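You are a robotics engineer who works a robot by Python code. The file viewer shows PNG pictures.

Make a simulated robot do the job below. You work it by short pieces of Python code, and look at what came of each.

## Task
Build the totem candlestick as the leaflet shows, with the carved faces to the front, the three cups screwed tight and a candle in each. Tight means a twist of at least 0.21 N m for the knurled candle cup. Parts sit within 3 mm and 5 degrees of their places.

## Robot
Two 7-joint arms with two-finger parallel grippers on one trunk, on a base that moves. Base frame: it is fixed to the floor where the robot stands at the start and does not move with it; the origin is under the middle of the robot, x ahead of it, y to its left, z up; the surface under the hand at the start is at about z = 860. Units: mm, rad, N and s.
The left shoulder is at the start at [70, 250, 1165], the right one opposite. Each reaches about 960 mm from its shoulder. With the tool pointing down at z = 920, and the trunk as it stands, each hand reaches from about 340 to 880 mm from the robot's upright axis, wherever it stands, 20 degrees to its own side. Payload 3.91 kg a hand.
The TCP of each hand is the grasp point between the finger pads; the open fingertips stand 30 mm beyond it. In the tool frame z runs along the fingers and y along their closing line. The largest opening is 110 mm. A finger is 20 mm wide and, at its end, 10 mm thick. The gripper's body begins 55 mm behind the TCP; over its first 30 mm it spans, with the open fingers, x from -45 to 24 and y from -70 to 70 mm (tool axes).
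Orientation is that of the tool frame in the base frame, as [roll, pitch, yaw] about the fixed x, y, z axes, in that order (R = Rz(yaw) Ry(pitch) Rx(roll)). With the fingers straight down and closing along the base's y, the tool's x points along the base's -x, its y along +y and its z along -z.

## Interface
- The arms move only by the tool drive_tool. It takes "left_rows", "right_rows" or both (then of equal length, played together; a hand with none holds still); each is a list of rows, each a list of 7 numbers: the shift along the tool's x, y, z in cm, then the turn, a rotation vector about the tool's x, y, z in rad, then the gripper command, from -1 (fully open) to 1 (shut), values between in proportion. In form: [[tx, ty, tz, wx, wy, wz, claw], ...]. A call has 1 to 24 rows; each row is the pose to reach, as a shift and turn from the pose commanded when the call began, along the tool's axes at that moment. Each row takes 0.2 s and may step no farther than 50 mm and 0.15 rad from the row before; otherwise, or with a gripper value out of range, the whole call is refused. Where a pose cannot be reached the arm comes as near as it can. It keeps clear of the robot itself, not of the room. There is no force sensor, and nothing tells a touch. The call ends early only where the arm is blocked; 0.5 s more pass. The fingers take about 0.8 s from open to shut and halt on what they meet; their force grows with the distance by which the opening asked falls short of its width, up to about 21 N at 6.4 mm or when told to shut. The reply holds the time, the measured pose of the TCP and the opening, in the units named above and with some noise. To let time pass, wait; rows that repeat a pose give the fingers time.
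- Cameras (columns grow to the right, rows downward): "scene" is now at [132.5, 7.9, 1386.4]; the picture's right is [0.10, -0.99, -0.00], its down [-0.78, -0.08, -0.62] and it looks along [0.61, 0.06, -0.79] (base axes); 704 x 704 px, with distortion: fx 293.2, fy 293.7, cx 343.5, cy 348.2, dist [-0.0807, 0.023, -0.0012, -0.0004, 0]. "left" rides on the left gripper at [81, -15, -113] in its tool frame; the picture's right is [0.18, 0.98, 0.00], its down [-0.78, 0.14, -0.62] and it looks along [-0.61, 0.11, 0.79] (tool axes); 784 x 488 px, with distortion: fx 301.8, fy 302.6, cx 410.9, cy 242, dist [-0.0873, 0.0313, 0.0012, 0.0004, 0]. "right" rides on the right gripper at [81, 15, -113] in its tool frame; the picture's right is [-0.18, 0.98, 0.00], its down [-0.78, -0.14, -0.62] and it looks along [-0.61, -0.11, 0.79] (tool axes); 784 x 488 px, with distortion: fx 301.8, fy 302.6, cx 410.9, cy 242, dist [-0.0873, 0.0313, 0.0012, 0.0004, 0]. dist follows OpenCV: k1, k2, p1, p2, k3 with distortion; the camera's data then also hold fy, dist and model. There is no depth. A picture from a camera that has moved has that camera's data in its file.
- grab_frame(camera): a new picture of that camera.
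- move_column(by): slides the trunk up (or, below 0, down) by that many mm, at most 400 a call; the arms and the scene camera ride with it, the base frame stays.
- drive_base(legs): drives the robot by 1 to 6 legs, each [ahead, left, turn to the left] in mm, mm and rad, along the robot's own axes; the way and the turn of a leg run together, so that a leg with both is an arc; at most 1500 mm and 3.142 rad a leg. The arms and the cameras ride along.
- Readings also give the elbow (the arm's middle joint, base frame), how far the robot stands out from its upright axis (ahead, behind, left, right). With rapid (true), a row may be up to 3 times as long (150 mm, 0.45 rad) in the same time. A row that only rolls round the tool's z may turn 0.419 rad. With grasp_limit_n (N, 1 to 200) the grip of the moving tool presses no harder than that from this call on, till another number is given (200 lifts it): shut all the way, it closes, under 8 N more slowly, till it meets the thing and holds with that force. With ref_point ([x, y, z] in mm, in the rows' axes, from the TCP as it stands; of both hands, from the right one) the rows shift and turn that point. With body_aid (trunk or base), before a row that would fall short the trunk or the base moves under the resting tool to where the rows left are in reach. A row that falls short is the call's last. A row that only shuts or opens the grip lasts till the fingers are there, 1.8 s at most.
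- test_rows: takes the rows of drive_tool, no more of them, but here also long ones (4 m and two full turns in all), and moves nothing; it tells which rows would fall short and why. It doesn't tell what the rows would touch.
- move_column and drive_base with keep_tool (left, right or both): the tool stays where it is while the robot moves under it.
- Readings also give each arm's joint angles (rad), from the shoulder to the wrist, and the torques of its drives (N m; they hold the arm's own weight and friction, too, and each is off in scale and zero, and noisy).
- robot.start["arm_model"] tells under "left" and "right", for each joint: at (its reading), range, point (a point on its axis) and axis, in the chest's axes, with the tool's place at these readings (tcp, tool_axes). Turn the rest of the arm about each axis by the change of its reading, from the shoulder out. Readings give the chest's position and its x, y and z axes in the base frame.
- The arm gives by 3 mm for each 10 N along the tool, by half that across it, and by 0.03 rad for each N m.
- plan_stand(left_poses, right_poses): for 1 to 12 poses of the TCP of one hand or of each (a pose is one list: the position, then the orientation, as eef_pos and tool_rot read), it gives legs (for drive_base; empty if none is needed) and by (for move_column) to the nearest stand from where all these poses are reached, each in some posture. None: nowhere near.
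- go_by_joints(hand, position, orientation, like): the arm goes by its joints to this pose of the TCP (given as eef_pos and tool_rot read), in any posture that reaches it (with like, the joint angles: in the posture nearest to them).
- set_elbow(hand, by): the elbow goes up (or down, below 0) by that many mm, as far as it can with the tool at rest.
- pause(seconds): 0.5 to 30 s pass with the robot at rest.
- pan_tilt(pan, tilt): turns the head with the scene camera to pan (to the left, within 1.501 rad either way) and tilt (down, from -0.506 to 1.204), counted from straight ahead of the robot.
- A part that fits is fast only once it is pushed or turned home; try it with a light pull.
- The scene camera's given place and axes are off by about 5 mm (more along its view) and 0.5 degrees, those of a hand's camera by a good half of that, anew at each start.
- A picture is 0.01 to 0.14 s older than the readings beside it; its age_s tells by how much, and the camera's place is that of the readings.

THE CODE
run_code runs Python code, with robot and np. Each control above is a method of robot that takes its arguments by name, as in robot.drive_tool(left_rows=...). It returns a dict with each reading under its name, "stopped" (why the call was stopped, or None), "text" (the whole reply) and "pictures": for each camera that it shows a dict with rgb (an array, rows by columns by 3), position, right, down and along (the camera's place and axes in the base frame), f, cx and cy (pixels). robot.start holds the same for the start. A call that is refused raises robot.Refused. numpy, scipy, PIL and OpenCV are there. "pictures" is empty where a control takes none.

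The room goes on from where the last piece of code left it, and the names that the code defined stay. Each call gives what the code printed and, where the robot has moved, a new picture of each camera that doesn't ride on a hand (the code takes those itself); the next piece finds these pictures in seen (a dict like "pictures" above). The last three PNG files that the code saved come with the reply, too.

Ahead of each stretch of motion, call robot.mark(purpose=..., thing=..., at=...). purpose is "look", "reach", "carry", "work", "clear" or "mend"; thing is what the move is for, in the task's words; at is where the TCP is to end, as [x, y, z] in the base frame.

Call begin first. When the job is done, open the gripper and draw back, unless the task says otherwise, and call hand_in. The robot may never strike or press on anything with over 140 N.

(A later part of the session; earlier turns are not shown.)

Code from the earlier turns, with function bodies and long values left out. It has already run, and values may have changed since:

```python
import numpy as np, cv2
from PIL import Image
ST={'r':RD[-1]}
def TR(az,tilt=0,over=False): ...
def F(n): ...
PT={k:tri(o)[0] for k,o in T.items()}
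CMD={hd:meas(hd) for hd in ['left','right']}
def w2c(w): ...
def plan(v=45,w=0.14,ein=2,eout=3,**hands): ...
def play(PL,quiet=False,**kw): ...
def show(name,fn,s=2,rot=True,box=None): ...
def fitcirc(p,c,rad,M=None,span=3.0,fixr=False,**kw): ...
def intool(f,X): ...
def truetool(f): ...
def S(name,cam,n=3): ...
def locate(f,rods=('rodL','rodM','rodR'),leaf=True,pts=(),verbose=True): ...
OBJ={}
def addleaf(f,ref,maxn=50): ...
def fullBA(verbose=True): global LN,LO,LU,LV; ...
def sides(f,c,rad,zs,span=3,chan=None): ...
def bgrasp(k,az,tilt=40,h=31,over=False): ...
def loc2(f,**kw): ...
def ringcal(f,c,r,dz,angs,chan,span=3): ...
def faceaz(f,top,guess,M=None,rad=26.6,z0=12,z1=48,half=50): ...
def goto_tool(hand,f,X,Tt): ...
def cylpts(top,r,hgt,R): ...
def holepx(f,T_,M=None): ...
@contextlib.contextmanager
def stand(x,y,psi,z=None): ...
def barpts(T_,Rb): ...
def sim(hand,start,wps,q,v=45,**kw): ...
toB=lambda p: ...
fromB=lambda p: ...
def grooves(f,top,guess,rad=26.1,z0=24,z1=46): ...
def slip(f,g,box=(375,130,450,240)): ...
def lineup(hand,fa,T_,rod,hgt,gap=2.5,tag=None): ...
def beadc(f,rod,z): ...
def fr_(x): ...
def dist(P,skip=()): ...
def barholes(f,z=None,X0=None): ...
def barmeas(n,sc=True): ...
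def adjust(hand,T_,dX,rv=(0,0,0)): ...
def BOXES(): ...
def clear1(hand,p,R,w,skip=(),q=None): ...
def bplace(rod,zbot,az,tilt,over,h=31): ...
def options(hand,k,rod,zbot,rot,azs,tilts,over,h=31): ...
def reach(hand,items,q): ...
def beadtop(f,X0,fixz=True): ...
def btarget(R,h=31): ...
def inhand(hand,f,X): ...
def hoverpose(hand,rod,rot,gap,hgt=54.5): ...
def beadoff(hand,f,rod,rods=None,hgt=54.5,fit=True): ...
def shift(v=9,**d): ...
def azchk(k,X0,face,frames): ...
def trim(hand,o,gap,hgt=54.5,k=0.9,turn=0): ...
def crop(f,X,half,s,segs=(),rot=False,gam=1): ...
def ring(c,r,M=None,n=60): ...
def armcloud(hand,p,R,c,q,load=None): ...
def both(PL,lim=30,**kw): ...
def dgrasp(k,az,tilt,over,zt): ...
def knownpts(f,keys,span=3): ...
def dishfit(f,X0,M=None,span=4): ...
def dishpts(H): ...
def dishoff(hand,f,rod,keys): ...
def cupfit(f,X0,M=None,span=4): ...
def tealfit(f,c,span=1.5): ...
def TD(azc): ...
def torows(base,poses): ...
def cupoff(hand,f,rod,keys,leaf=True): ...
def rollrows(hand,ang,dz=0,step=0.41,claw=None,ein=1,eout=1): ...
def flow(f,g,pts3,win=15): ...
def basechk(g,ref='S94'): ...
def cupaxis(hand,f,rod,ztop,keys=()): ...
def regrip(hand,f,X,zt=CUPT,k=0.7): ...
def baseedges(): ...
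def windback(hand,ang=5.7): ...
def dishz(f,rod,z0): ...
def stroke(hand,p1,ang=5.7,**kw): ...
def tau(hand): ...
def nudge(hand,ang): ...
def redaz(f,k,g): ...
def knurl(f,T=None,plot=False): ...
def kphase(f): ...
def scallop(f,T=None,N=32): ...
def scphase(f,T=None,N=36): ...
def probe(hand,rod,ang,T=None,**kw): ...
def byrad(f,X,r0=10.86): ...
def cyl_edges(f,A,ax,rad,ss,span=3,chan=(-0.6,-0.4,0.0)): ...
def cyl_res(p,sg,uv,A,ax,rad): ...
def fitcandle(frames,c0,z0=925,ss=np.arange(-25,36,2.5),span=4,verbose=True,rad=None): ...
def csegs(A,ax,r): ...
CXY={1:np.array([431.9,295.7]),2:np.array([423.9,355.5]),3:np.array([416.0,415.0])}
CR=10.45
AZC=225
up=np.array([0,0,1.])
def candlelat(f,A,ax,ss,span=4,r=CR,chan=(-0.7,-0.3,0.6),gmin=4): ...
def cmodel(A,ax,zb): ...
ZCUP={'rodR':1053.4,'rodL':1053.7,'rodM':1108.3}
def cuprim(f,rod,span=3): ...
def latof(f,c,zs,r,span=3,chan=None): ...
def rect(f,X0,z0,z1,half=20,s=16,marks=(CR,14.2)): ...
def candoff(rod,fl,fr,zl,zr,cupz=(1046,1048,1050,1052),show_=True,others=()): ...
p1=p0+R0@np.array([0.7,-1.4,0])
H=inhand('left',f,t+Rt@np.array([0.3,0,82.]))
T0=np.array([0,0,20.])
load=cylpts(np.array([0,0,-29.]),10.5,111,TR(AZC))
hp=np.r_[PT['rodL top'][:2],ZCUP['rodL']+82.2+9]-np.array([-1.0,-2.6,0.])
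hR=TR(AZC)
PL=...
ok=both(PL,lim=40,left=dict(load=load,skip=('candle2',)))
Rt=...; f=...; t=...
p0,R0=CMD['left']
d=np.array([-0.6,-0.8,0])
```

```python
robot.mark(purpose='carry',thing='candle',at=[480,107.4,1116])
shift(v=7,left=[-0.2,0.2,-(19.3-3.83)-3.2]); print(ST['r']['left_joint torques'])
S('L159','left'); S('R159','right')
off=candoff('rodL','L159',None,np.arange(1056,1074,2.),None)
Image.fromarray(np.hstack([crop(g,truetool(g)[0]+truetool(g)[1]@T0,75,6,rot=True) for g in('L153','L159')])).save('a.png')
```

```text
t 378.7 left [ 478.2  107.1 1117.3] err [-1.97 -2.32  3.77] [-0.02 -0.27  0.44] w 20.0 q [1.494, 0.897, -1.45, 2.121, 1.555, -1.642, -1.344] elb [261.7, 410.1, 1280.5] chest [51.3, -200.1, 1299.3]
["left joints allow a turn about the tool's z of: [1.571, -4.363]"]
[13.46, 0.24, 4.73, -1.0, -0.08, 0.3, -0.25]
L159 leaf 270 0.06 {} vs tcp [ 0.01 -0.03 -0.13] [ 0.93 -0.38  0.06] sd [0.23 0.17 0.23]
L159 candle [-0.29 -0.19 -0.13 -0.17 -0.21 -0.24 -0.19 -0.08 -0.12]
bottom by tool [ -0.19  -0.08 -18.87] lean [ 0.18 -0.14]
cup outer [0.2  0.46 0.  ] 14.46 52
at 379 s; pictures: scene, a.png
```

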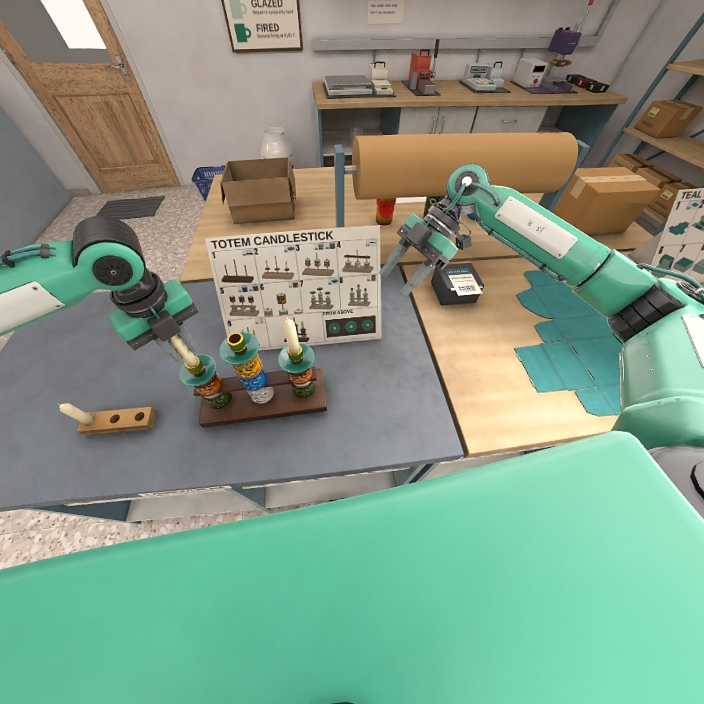

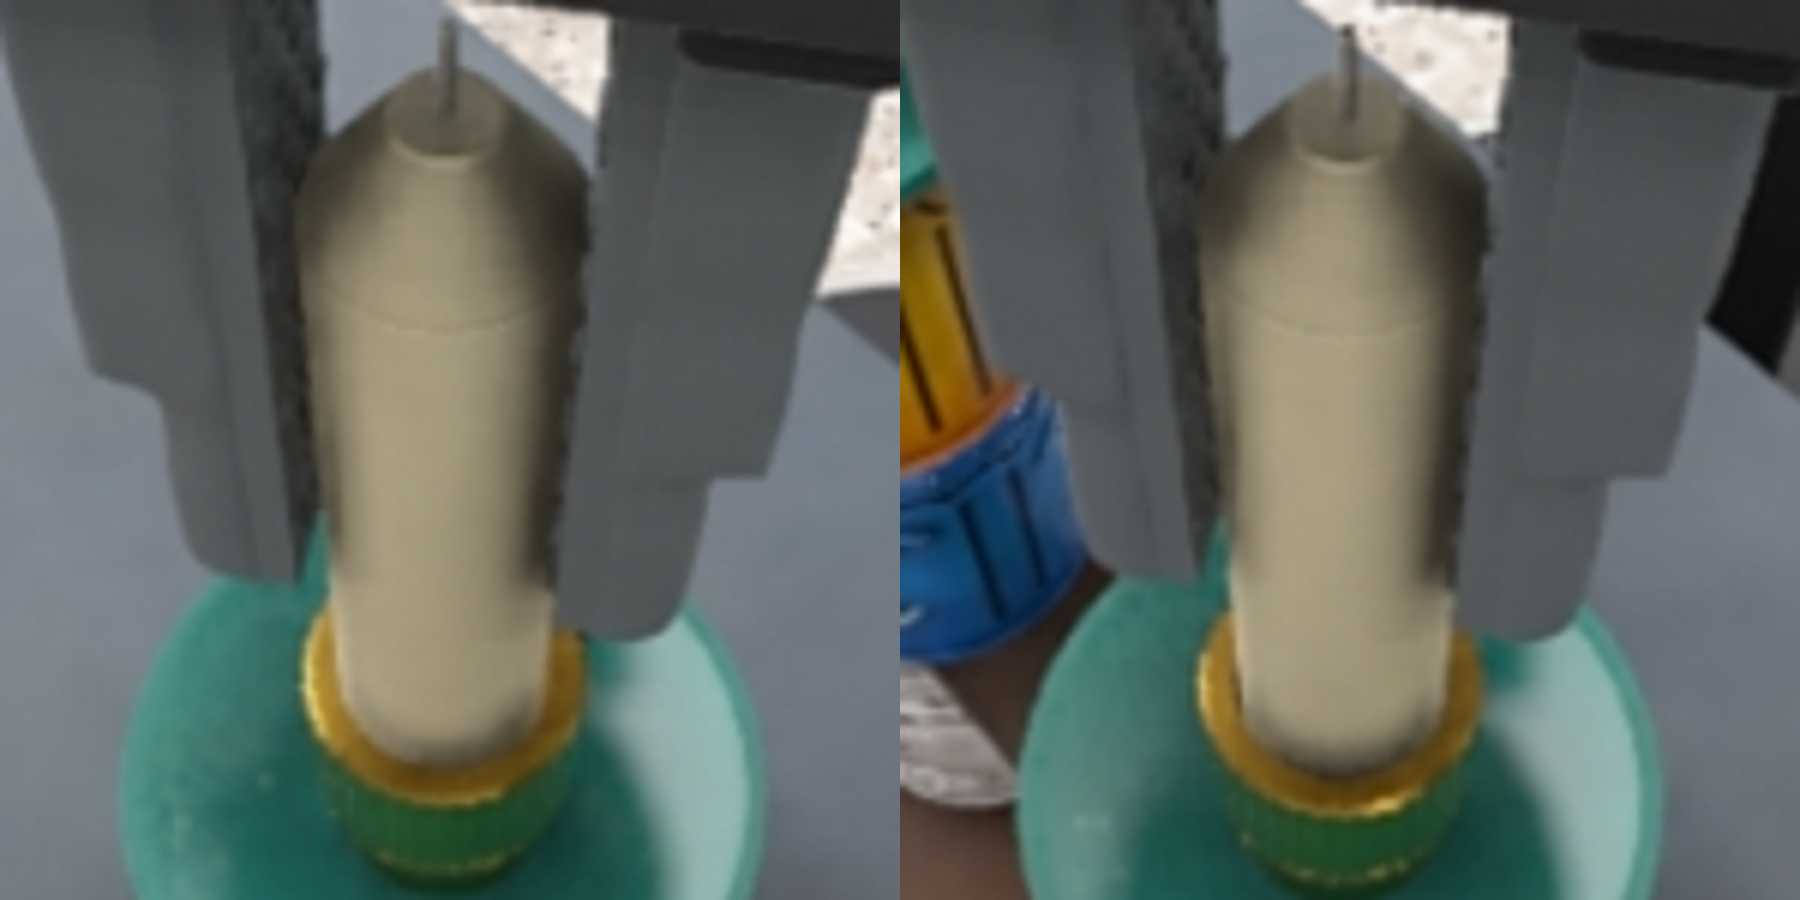

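```python
p0,R0=CMD['left']
robot.mark(purpose='clear',thing='candle',at=[480,107.4,1117])
play({'left':[(p0+[0,0,3.3],R0,w2c(46))]},quiet=True); print(ST['r']['left_gripper_width'],ST['r']['left_joint torques'])
OBJ['candleL']=(PT['rodL top'][:2].copy(),10.5,1034,1147)
p0,R0=CMD['left']; pg=np.r_[CXY[3]+[1.4,3.3],950.6]
PL=plan(v=45,w=0.14,ein=2,eout=3,left=[(p0+[0,0,95],R0,w2c(46),30),(np.r_[pg[:2]+[14,-65],1165],TR(AZC),w2c(44),120),(pg+[0,0,90],TR(AZC),w2c(44),30),(pg,TR(AZC),w2c(40))])
for p,R,c in PL['left']: print(p.round(1))
ok=both(PL,lim=40)
if ok and ST['r']['left_gripper_width']>40:
    robot.mark(purpose='reach',thing='candle',at=[416,415,950])
    play(PL)
    S('L160','left'); S('S160','scene'); S('R160','right'); f='L160'; locate(f,rods=())
    t,Rt=truetool(f); print('lean',np.degrees(Rt[:2,2]),'cmd-true',CMD['left'][0]-t)
    A=t+Rt@np.array([0,0,25.]); zb=t[2]-84.7
    for s,e in candlelat(f,A,up,np.arange(-35,34,4.)): print(dict(zip(s.tolist(),e.round(2).tolist())))
    Image.fromarray(np.hstack([crop(f,A,75,6,segs=cmodel(A,up,zb),rot=True),crop('L156',truetool('L156')[0]+truetool('L156')[1]@np.array([0,0,25.]),75,6,rot=True)])).save('a.png')
```

```text
46.2 [19.52, 1.13, 8.38, -1.12, -0.13, 0.05, -0.27]
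[ 480.2  109.4 1131.6]
[ 480.2  109.4 1161. ]
[ 478.7  116.9 1203.1]
[ 470.3  159.  1202.3]
[ 461.7  201.5 1194.1]
[ 453.2  244.1 1185.9]
[ 444.8  286.1 1175. ]
[ 436.7  326.2 1158.4]
[ 429.4  361.9 1133.7]
[ 423.9  387.9 1098.7]
[ 419.6  408.1 1059.6]
[ 417.4  418.1 1016.9]
[417.4 418.3 983.7]
[417.4 418.3 961.6]
[417.4 418.3 950.6]
left ik err 0.0 q [ 1.24  1.38 -1.6   1.73  1.44 -1.23 -2.19] elbow [  71.  456. 1267.] | finger-candle3 8@13, finger-candleL 9@2, body-candle3 26@14, body-candleL 30@0, finger-dish3M 34@0, finger-rack 34@14, finger-cup2L 39@0
arms apart 342 @ 0 | 15 every row is in reach
t 383.5 left [414.6 416.4 949.7] err [-2.8 -1.9 -0.9] [-0.06 -0.31  0.15] w 41.2 q [1.189, 1.391, -1.555, 1.759, 1.428, -1.223, -2.175] elb [63.2, 455.8, 1271.0] chest [53.8, -200.0, 1303.0]
["left joints allow a turn about the tool's z of: [0.698, -5.061]"]
L160 leaf 0  {} vs tcp [ 0.01  0.   -0.02] [-0.02 -0.09 -0.12] sd [0.77 0.78 0.78]
lean [ 0.31 -0.05] cmd-true [2.85 1.94 1.04]
{-35.0: 1.17, -31.0: 1.21}
{-35.0: -1.35, -31.0: -1.48, -7.0: 1.91, -3.0: -0.21, 1.0: -1.29, 5.0: -1.36, 9.0: -1.38, 13.0: -1.51, 17.0: -1.56, 21.0: -1.42, 25.0: -1.61, 29.0: -1.42, 33.0: -1.0}
at 384 s; pictures: scene, a.png
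```

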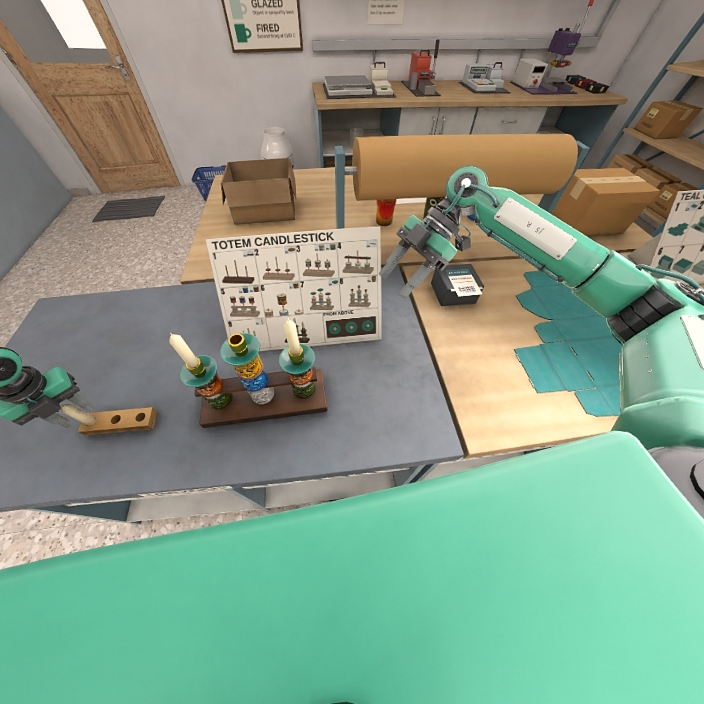

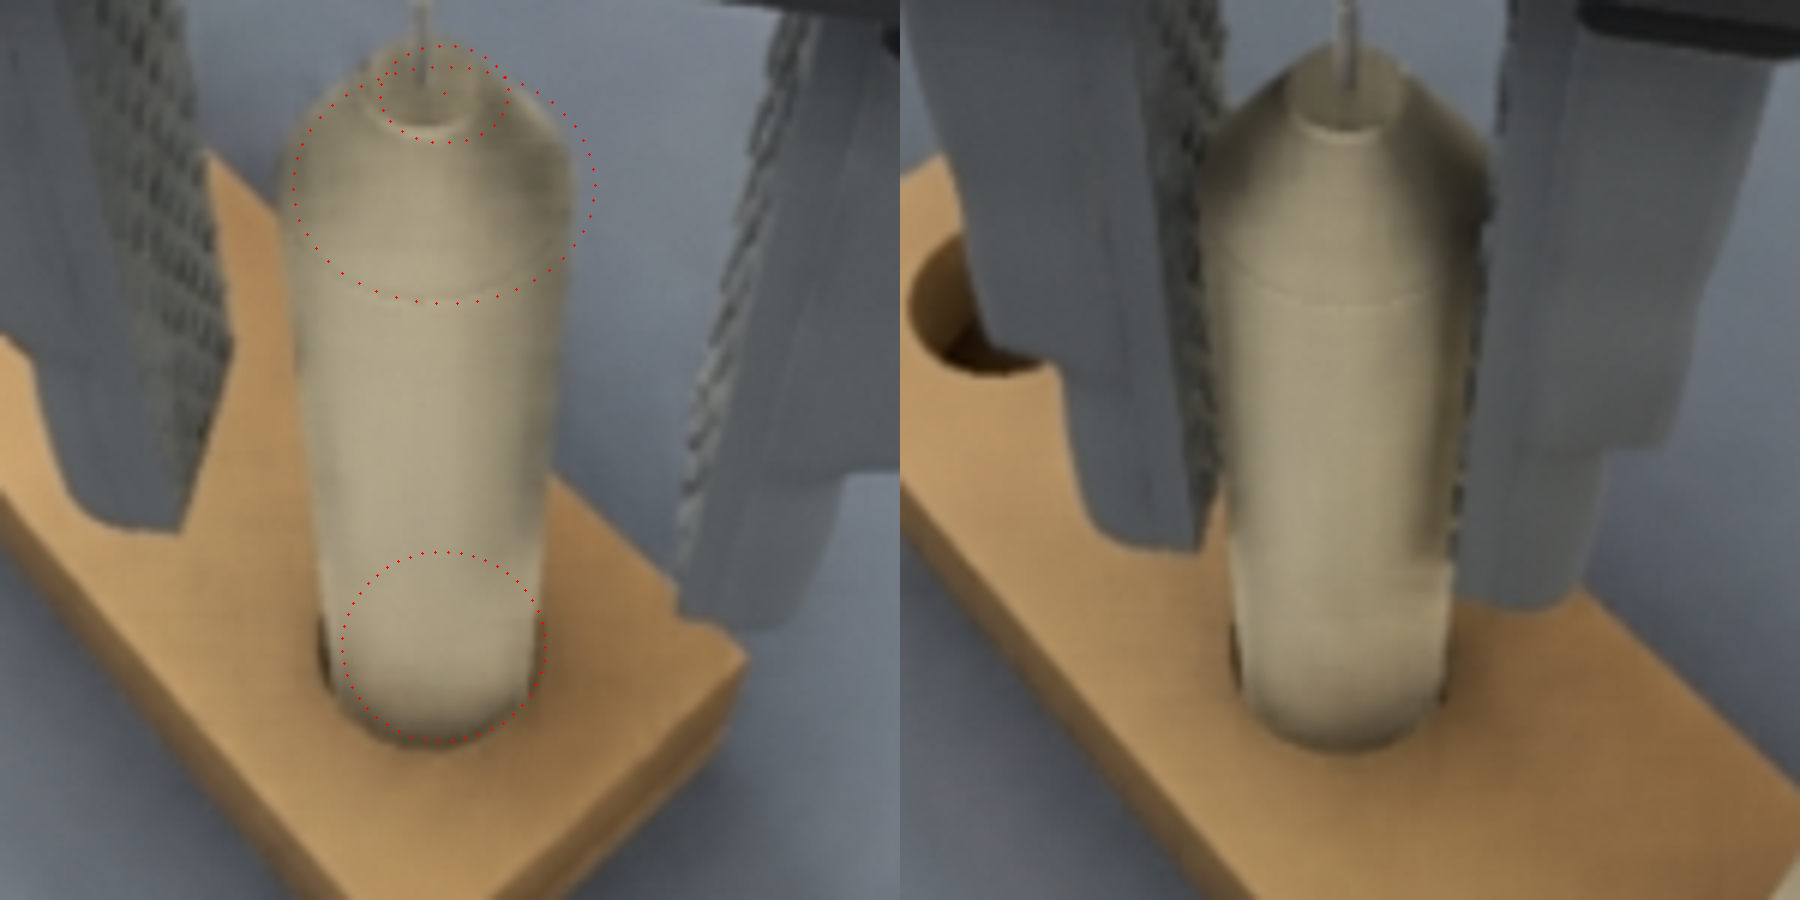

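```python
p0,R0=CMD['left']; p1=p0+R0@np.array([-0.1,1.25,0])
play({'left':[(p1,R0,w2c(30)),(p1,R0,1.0)]})
S('L161','left'); f='L161'; locate(f,rods=())
t,Rt=truetool(f); H=inhand('left',f,t+Rt@np.array([0.3,0,82.]))
Image.fromarray(np.hstack([crop(g,truetool(g)[0]+truetool(g)[1]@T0,75,6,rot=True) for g in('L156','L161')])).save('a.png')
p0,R0=CMD['left']
hp=np.r_[PT['rodM top'][:2],ZCUP['rodM']+82.2+9]-np.array([-0.2,-1.8,0.]); hR=TR(AZC)
PL=plan(v=45,w=0.14,ein=3,eout=3,left=[(p0+[0,0,130],R0,None,80),(np.array([412,150,1200.]),hR,None,110),(hp+[-55,25,26],hR,None,55),(hp+[0,0,20],hR,None,20),(hp,hR)])
for p,R,c in PL['left']: print(p.round(1))
ok=both(PL,lim=45,left=dict(load=load,skip=('candle3',)))
```

```text
t 384.6 left [416.2 415.7 950.5] err [-2.01 -1.65 -0.1 ] [-0.1  -0.11  0.26] w 20.2 q [1.189, 1.386, -1.553, 1.756, 1.429, -1.229, -2.173] elb [66.9, 457.1, 1266.6] chest [53.7, -200.1, 1303.0]
["left joints allow a turn about the tool's z of: [0.698, -5.061]"]
L161 leaf 0  {} vs tcp [ 0.01  0.   -0.01] [-0.09 -0.11 -0.37] sd [0.78 0.78 0.84]
[418.2 417.3 961.2]
[418.2 417.3 982.4]
[ 418.2  416.8 1014.3]
[ 418.   406.5 1055.2]
[ 417.4  381.6 1089.3]
[ 416.6  346.2 1112.3]
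[ 415.7  307.5 1129.7]
[ 414.8  268.7 1147. ]
[ 414.   229.9 1164.2]
[ 414.6  190.7 1180.5]
[ 417.1  151.1 1195.5]
[ 422.7  111.  1208.2]
[ 433.1   71.  1217.5]
[ 453.5   34.5 1223. ]
[ 480.3   18.1 1221.2]
[ 495.6   11.2 1210. ]
[ 496.5   10.7 1199.5]
left ik err 0.0 q [ 1.62  0.63 -1.38  2.03  1.7  -1.75 -1.16] elbow [ 346.  343. 1322.] | load-rack -14@0, load-cup3M 9@16, load-table 13@0, load-candleL 34@12, load-dish3M 35@16, load-rodM 36@16, finger-rack 38@0
arms apart 280 @ 16 | 17 every row is in reach
at 385 s; pictures: scene, a.png
```

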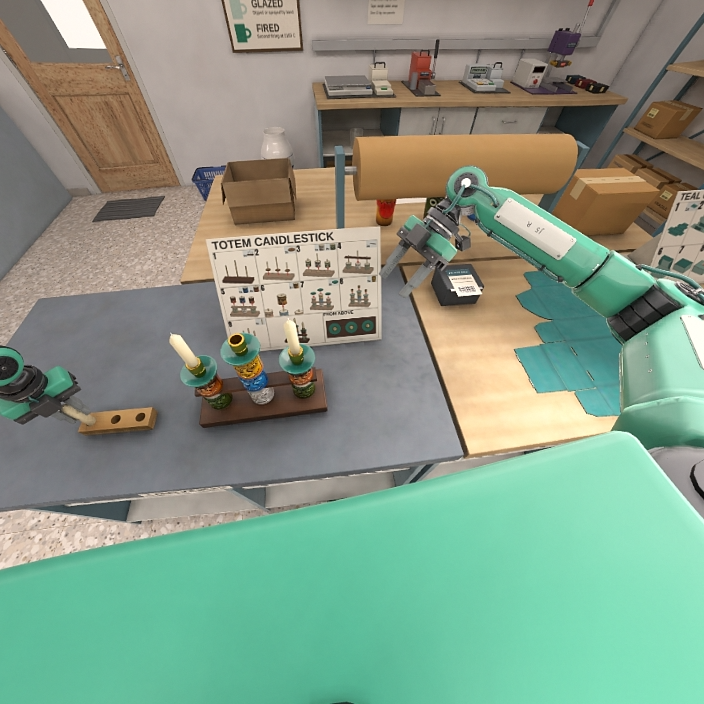

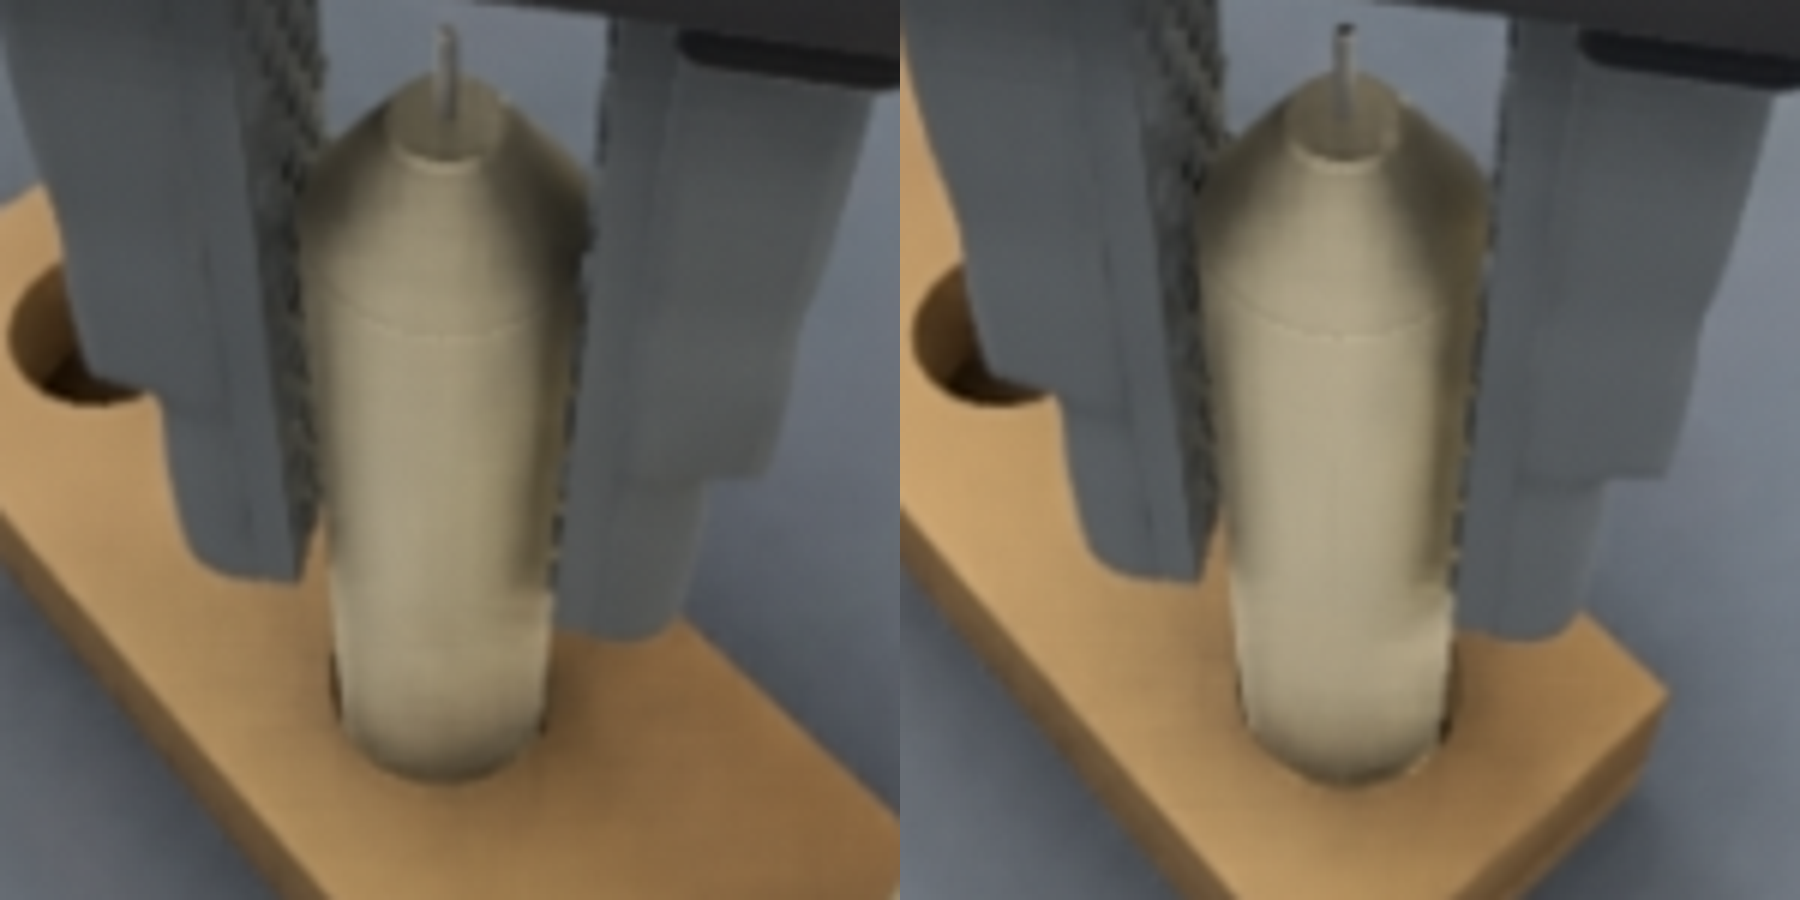

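```python
H['T']=np.array([0.6,-0.1,82.5])
if ok:
    robot.mark(purpose='carry',thing='candle',at=[496.3,8.9,1200])
    play(PL); del OBJ['candle3']
    S('L162','left'); S('R162','right'); S('S162','scene')
    candoff('rodM','L162','R162',np.arange(1122,1155,3.),np.arange(1119,1128,1.),others=()); locate('S162',rods=())
    X0=np.r_[PT['rodM top'][:2],ZCUP['rodM']]
    f='L162'; _,a0=cuprim(f,'rodM'); o1=fitcirc(F(f),X0,10.85,span=2,angs=a0+np.arange(-75,76,4),chan=(0.5,0.5,0),fixr=True); print('inner',(o1['c']-X0).round(2),o1['n'],o1['rms'])
    t,Rt=truetool(f); B=t+Rt@H['T']; o4=fitcirc(F(f),B,CR,span=4,angs=a0+np.arange(-80,81,4),chan=(0,0,-1)); print('bottom edge',(o4['c']-X0).round(2),o4['r'],o4['n'],'in tool',intool(f,o4['c']))
    Image.fromarray(np.hstack([rect(f,X0,1080,1160,s=12) for f in('L162','R162','S162')])).save('a.png'); show('L162','b.png',1.5)
```

```text
t 389.1 left [ 495.6    9.2 1198.7] err [-0.87 -1.54 -0.8 ] [-0.1  -0.11  0.26] w 20.1 q [1.639, 0.632, -1.4, 2.042, 1.712, -1.73, -1.14] elb [343.9, 343.6, 1327.8] chest [53.7, -199.3, 1302.1]
["left joints allow a turn about the tool's z of: [1.745, -4.189]"]
L162 leaf 178 0.06 {} vs tcp [ 0.03 -0.02 -0.15] [ 0.59 -0.09 -0.25] sd [0.29 0.26 0.28]
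L162 candle [-0.27 -0.35 -0.31 -0.3  -0.26 -0.18 -0.21 -0.26 -0.25 -0.11 -0.15]
R162 leaf 151 0.06 {} vs tcp [0.01 0.   0.01] [ 0.27 -1.23 -1.01] sd [0.16 0.2  0.23]
R162 candle [-0.66 -0.83]
bottom by tool [0.32 0.74 7.6 ] lean [-0.03 -0.02]
by outlines [0.36 0.96]
cup outer [0.65 0.38 0.  ] 14.34 47
S162 leaf 48 0.04 {} vs tcp [0.   0.   0.01] [ 0.01  0.04 -0.05] sd [0.24 0.22 0.25]
inner [0.05 0.15 0.  ] 38 0.09307627515072961
bottom edge [-0.35 -0.    7.6 ] 10.593480906391669 41 in tool [-0.4  -0.05 82.5 ]
at 389 s; pictures: scene, a.png, b.png
```

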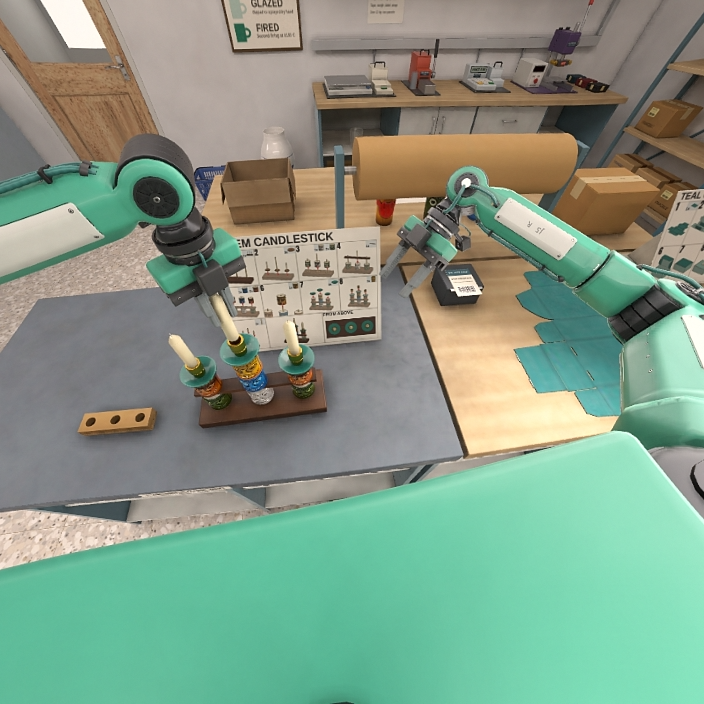

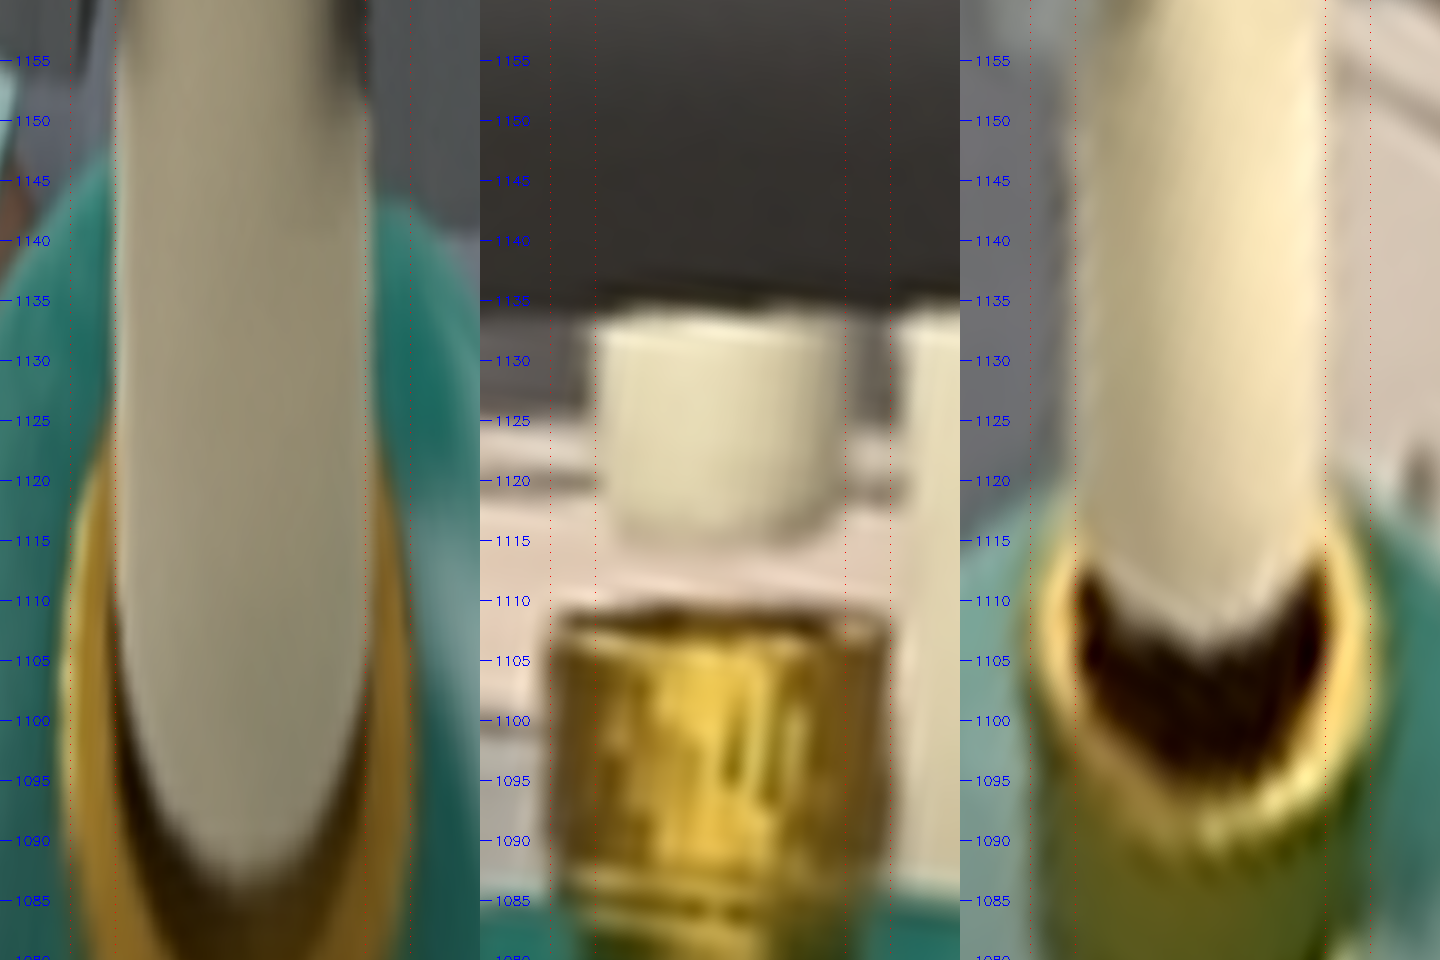

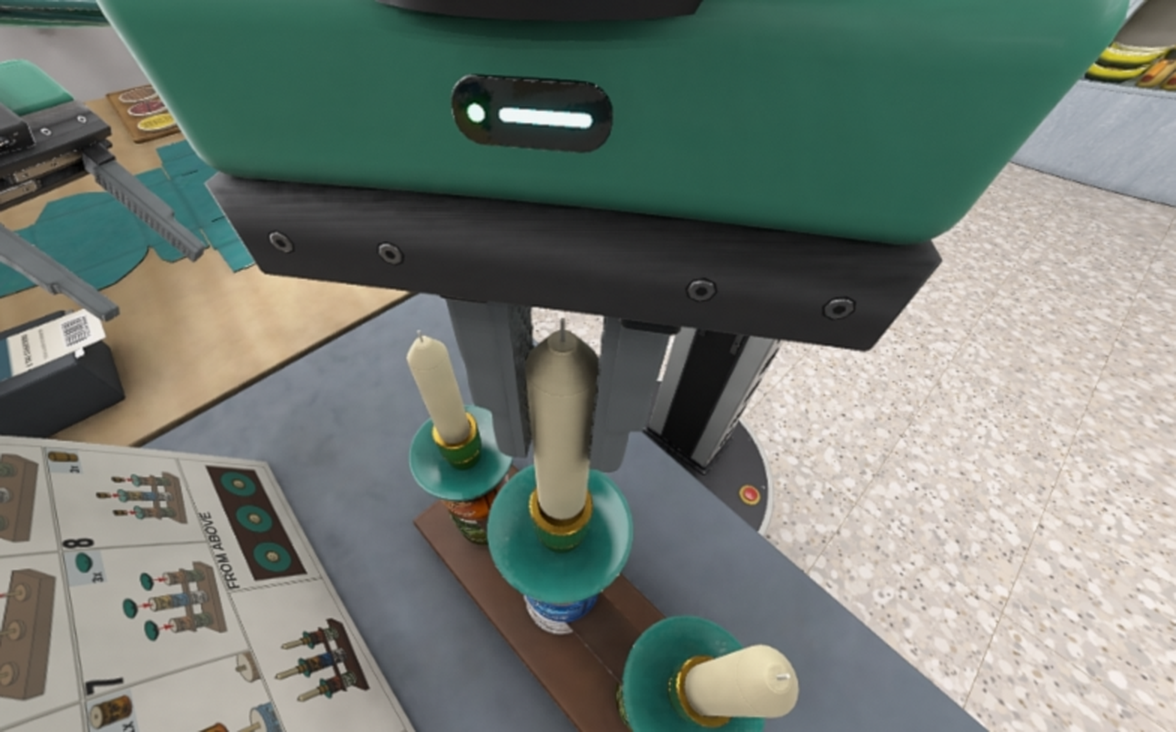

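```python
p0,R0=CMD['left']; tq0=np.array(ST['r']['left_joint torques']); d=np.array([-0.15,-0.45,0])
robot.mark(purpose='carry',thing='candle',at=[496.3,8.9,1171])
play({'left':[(p0+d*k+[0,0,-z],R0,1.0) for k,z in((0.6,2.3),(1,5.8),(1,9),(1,11.6))]}); tq1=np.array(ST['r']['left_joint torques']); print(tq1-tq0)
S('L163','left')
off=candoff('rodM','L163',None,np.arange(1120,1143,3.),None)
if off[2]<-2.8 and abs(tq1[0]-tq0[0])<1.5 and np.linalg.norm(off[:2])<1.2:
    shift(v=7,left=[-off[0]*0.6,-off[1]*0.6,-(19.2+off[2])-3.0]); print(np.array(ST['r']['left_joint torques'])-tq0)
    S('L164','left'); S('R164','right'); off=candoff('rodM','L164',None,np.arange(1111,1129,2.),None)
    Image.fromarray(np.hstack([crop(g,truetool(g)[0]+truetool(g)[1]@T0,75,6,rot=True) for g in('L159','L164')])).save('a.png')
```

```text
t 390.2 left [ 495.6   10.1 1188. ] err [-0.72 -0.19  0.1 ] [-0.1  -0.11  0.26] w 20.1 q [1.621, 0.634, -1.41, 2.047, 1.691, -1.717, -1.14] elb [344.0, 346.2, 1322.7] chest [53.7, -199.3, 1302.2]
["left joints allow a turn about the tool's z of: [1.745, -4.189]"]
[ 0.5  -0.49  0.54  0.4  -0.11  0.   -0.03]
L163 leaf 186 0.05 {} vs tcp [ 0.02 -0.01 -0.16] [ 0.91 -1.43 -0.59] sd [0.28 0.25 0.27]
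L163 candle [0.17 0.21 0.33 0.29 0.21 0.2  0.34 0.33]
bottom by tool [ 0.58  0.29 -3.43] lean [-0.02 -0.01]
cup outer [0.4  0.28 0.  ] 14.45 51
t 391.4 left [ 494.5    8.4 1171.5] err [-1.48 -1.71  2.37] [ 0.18 -0.39  0.15] w 20.1 q [1.595, 0.635, -1.426, 2.061, 1.653, -1.702, -1.134] elb [343.1, 346.1, 1315.2] chest [53.2, -199.4, 1302.4]
["left joints allow a turn about the tool's z of: [1.745, -4.189]"]
[-2.79 -0.62 -2.63  1.63  0.44  0.22 -0.02]
L164 leaf 203 0.06 {} vs tcp [-0.02 -0.01 -0.02] [ 0.45 -0.31  0.18] sd [0.25 0.22 0.25]
L164 candle [-0.43 -0.34 -0.34 -0.34 -0.35 -0.4  -0.36 -0.24 -0.21]
bottom by tool [ -0.42  -0.16 -19.09] lean [-0.29 -0.25]
cup outer [0.44 0.15 0.  ] 14.27 46
at 391 s; pictures: scene, a.png
```

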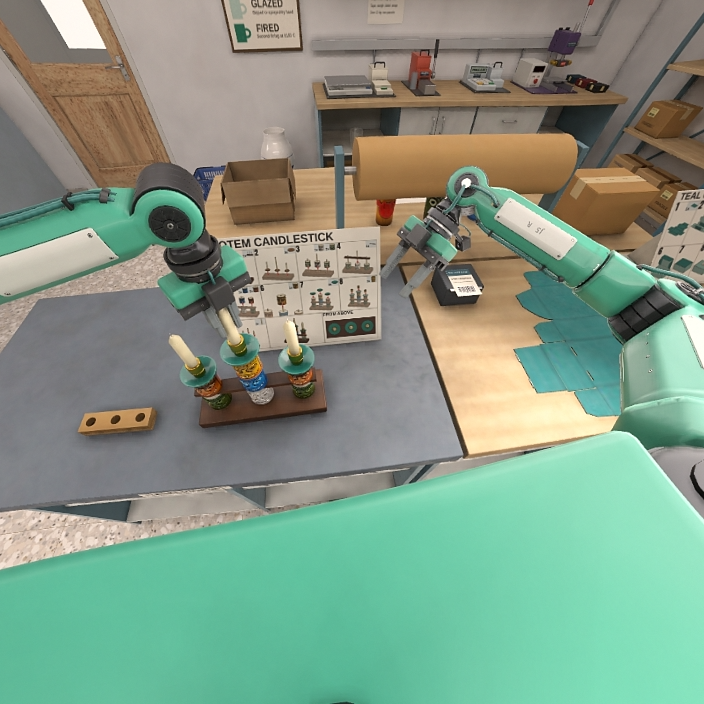

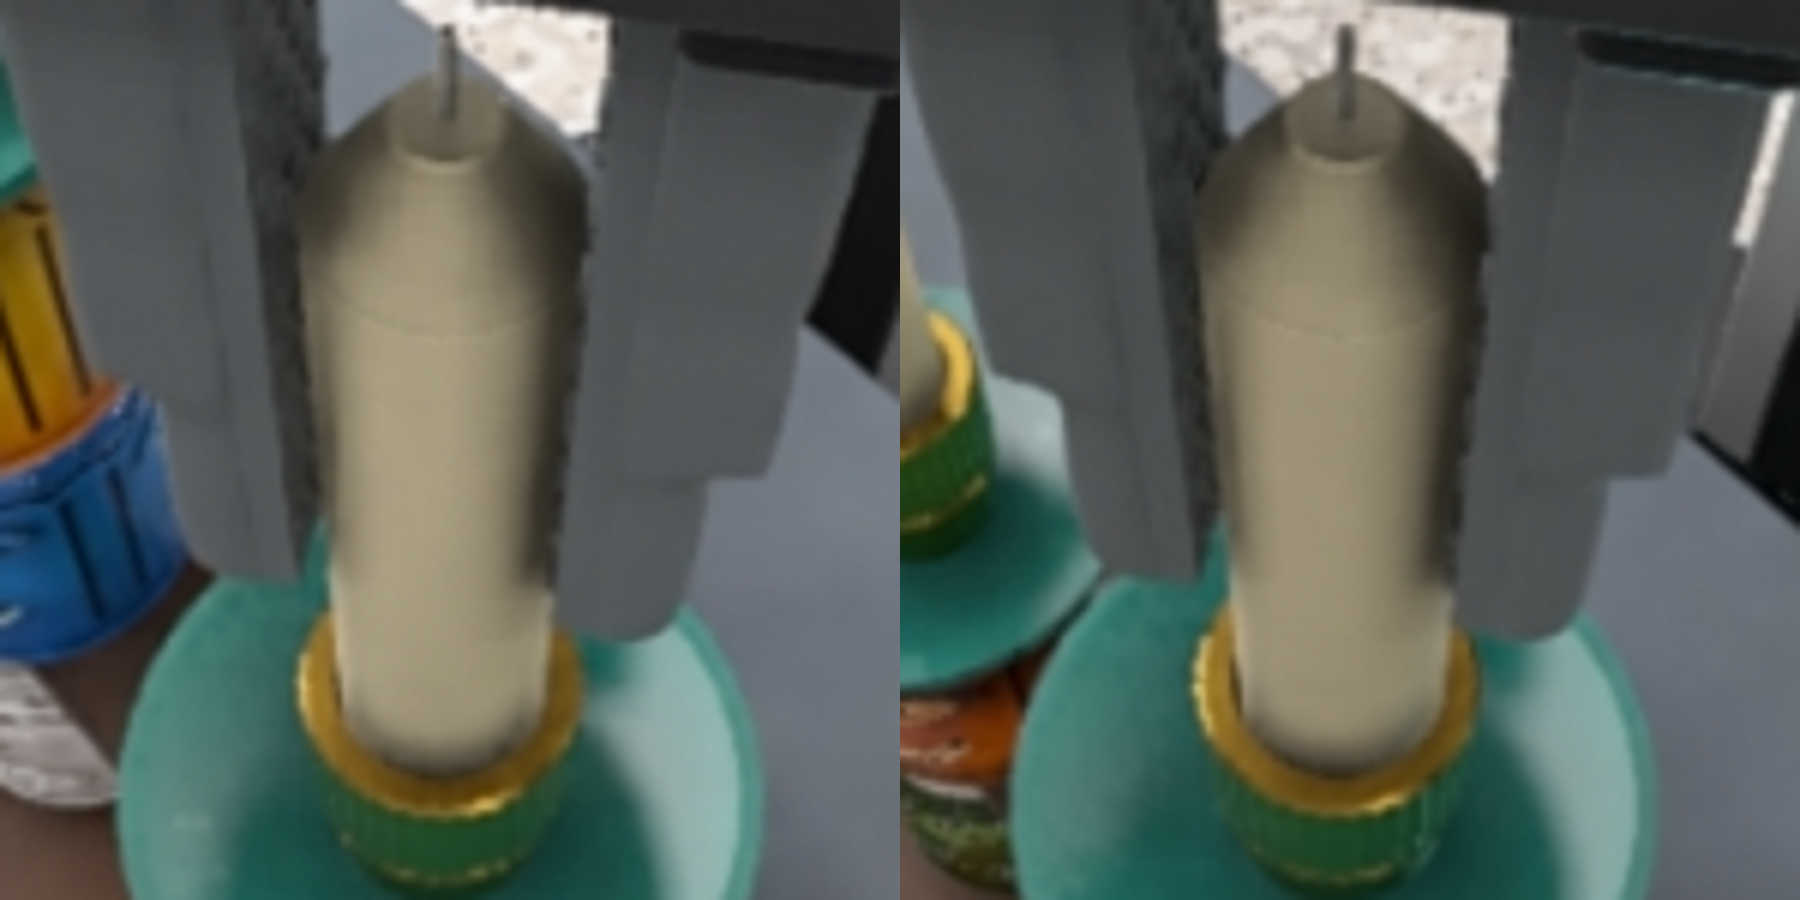

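```python
p0,R0=CMD['left']
robot.mark(purpose='clear',thing='candle',at=[410,270,1245])
play({'left':[(p0+[0,0,2.8],R0,w2c(46))]},quiet=True); print(ST['r']['left_gripper_width'],ST['r']['left_joint torques'])
OBJ['candleM']=(PT['rodM top'][:2].copy(),10.5,1089,1202)
p0,R0=CMD['left']
PL=plan(v=42,w=0.14,ein=2,eout=3,left=[(p0+[0,0,95],R0,w2c(50),30),(np.array([410,270,1245.]),R0,-1.0)])
for p,R,c in PL['left']: print(p.round(1),round(c,2))
ok=both(PL,lim=40)
if ok and ST['r']['left_gripper_width']>40:
    play(PL)
    S('L165','left'); S('S165','scene',5); S('R165','right',5)
    for f in('L165','S165','R165'): locate(f,rods=())
    basechk('S165')
    c=np.r_[PT['rodM top'][:2],1040]
    Image.fromarray(np.hstack([crop('S165',c,110,4),crop('R165',c,147,3,rot=True)[:880,:880]])).save('a.png'); show('L165','b.png',2)
```

```text
45.9 [21.72, 0.47, 8.51, -1.5, -0.02, -0.07, -0.16]
[ 496.    10.1 1184.5] 0.15
[ 496.    10.1 1209.5] 0.13
[ 495.6   11.1 1247.1] 0.1
[ 486.5   38.7 1264.5] -0.03
[ 474.8   74.3 1261.5] -0.18
[ 463.   109.9 1258.5] -0.33
[ 451.2  145.4 1255.5] -0.48
[ 439.4  181.  1252.5] -0.63
[ 427.7  216.6 1249.5] -0.78
[ 418.8  243.3 1247.3] -0.89
[ 412.9  261.1 1245.8] -0.96
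[ 410.  270. 1245.] -1.0
left ik err 0.0 q [ 1.65  1.29 -1.28  2.08  1.78 -1.88 -1.74] elbow [ 111.  456. 1319.] | finger-candleM 11@0, body-candleM 29@0, finger-cup3M 38@0
arms apart 276 @ 0 | 12 every row is in reach
t 395.5 left [ 407.   267.7 1243.8] err [-3.  -2.3 -1.2] [-0.02 -0.27  0.32] w 107.9 q [1.73, 1.3, -1.347, 2.096, 1.799, -1.866, -1.73] elb [104.6, 456.7, 1323.0] chest [52.6, -199.3, 1297.2]
["left joints allow a turn about the tool's z of: [1.222, -4.712]"]
L165 leaf 163 0.06 {} vs tcp [-0.01  0.01 -0.04] [ 0.16 -0.19 -0.4 ] sd [0.34 0.24 0.34]
S165 leaf 45 0.05 {} vs tcp [0.   0.   0.01] [-0.03  0.09 -0.02] sd [0.24 0.22 0.24]
R165 leaf 156 0.07 {} vs tcp [0.04 0.01 0.11] [ 0.87 -0.75  0.21] sd [0.18 0.2  0.24]
base px [[-0.3199999928474426, -0.05000000074505806], [-0.20000000298023224, 0.009999999776482582], [0.10999999940395355, 0.5099999904632568], [-7.800000190734863, 5.869999885559082], [-15.420000076293945, -26.530000686645508]]
at 395 s; pictures: scene, a.png, b.png
```

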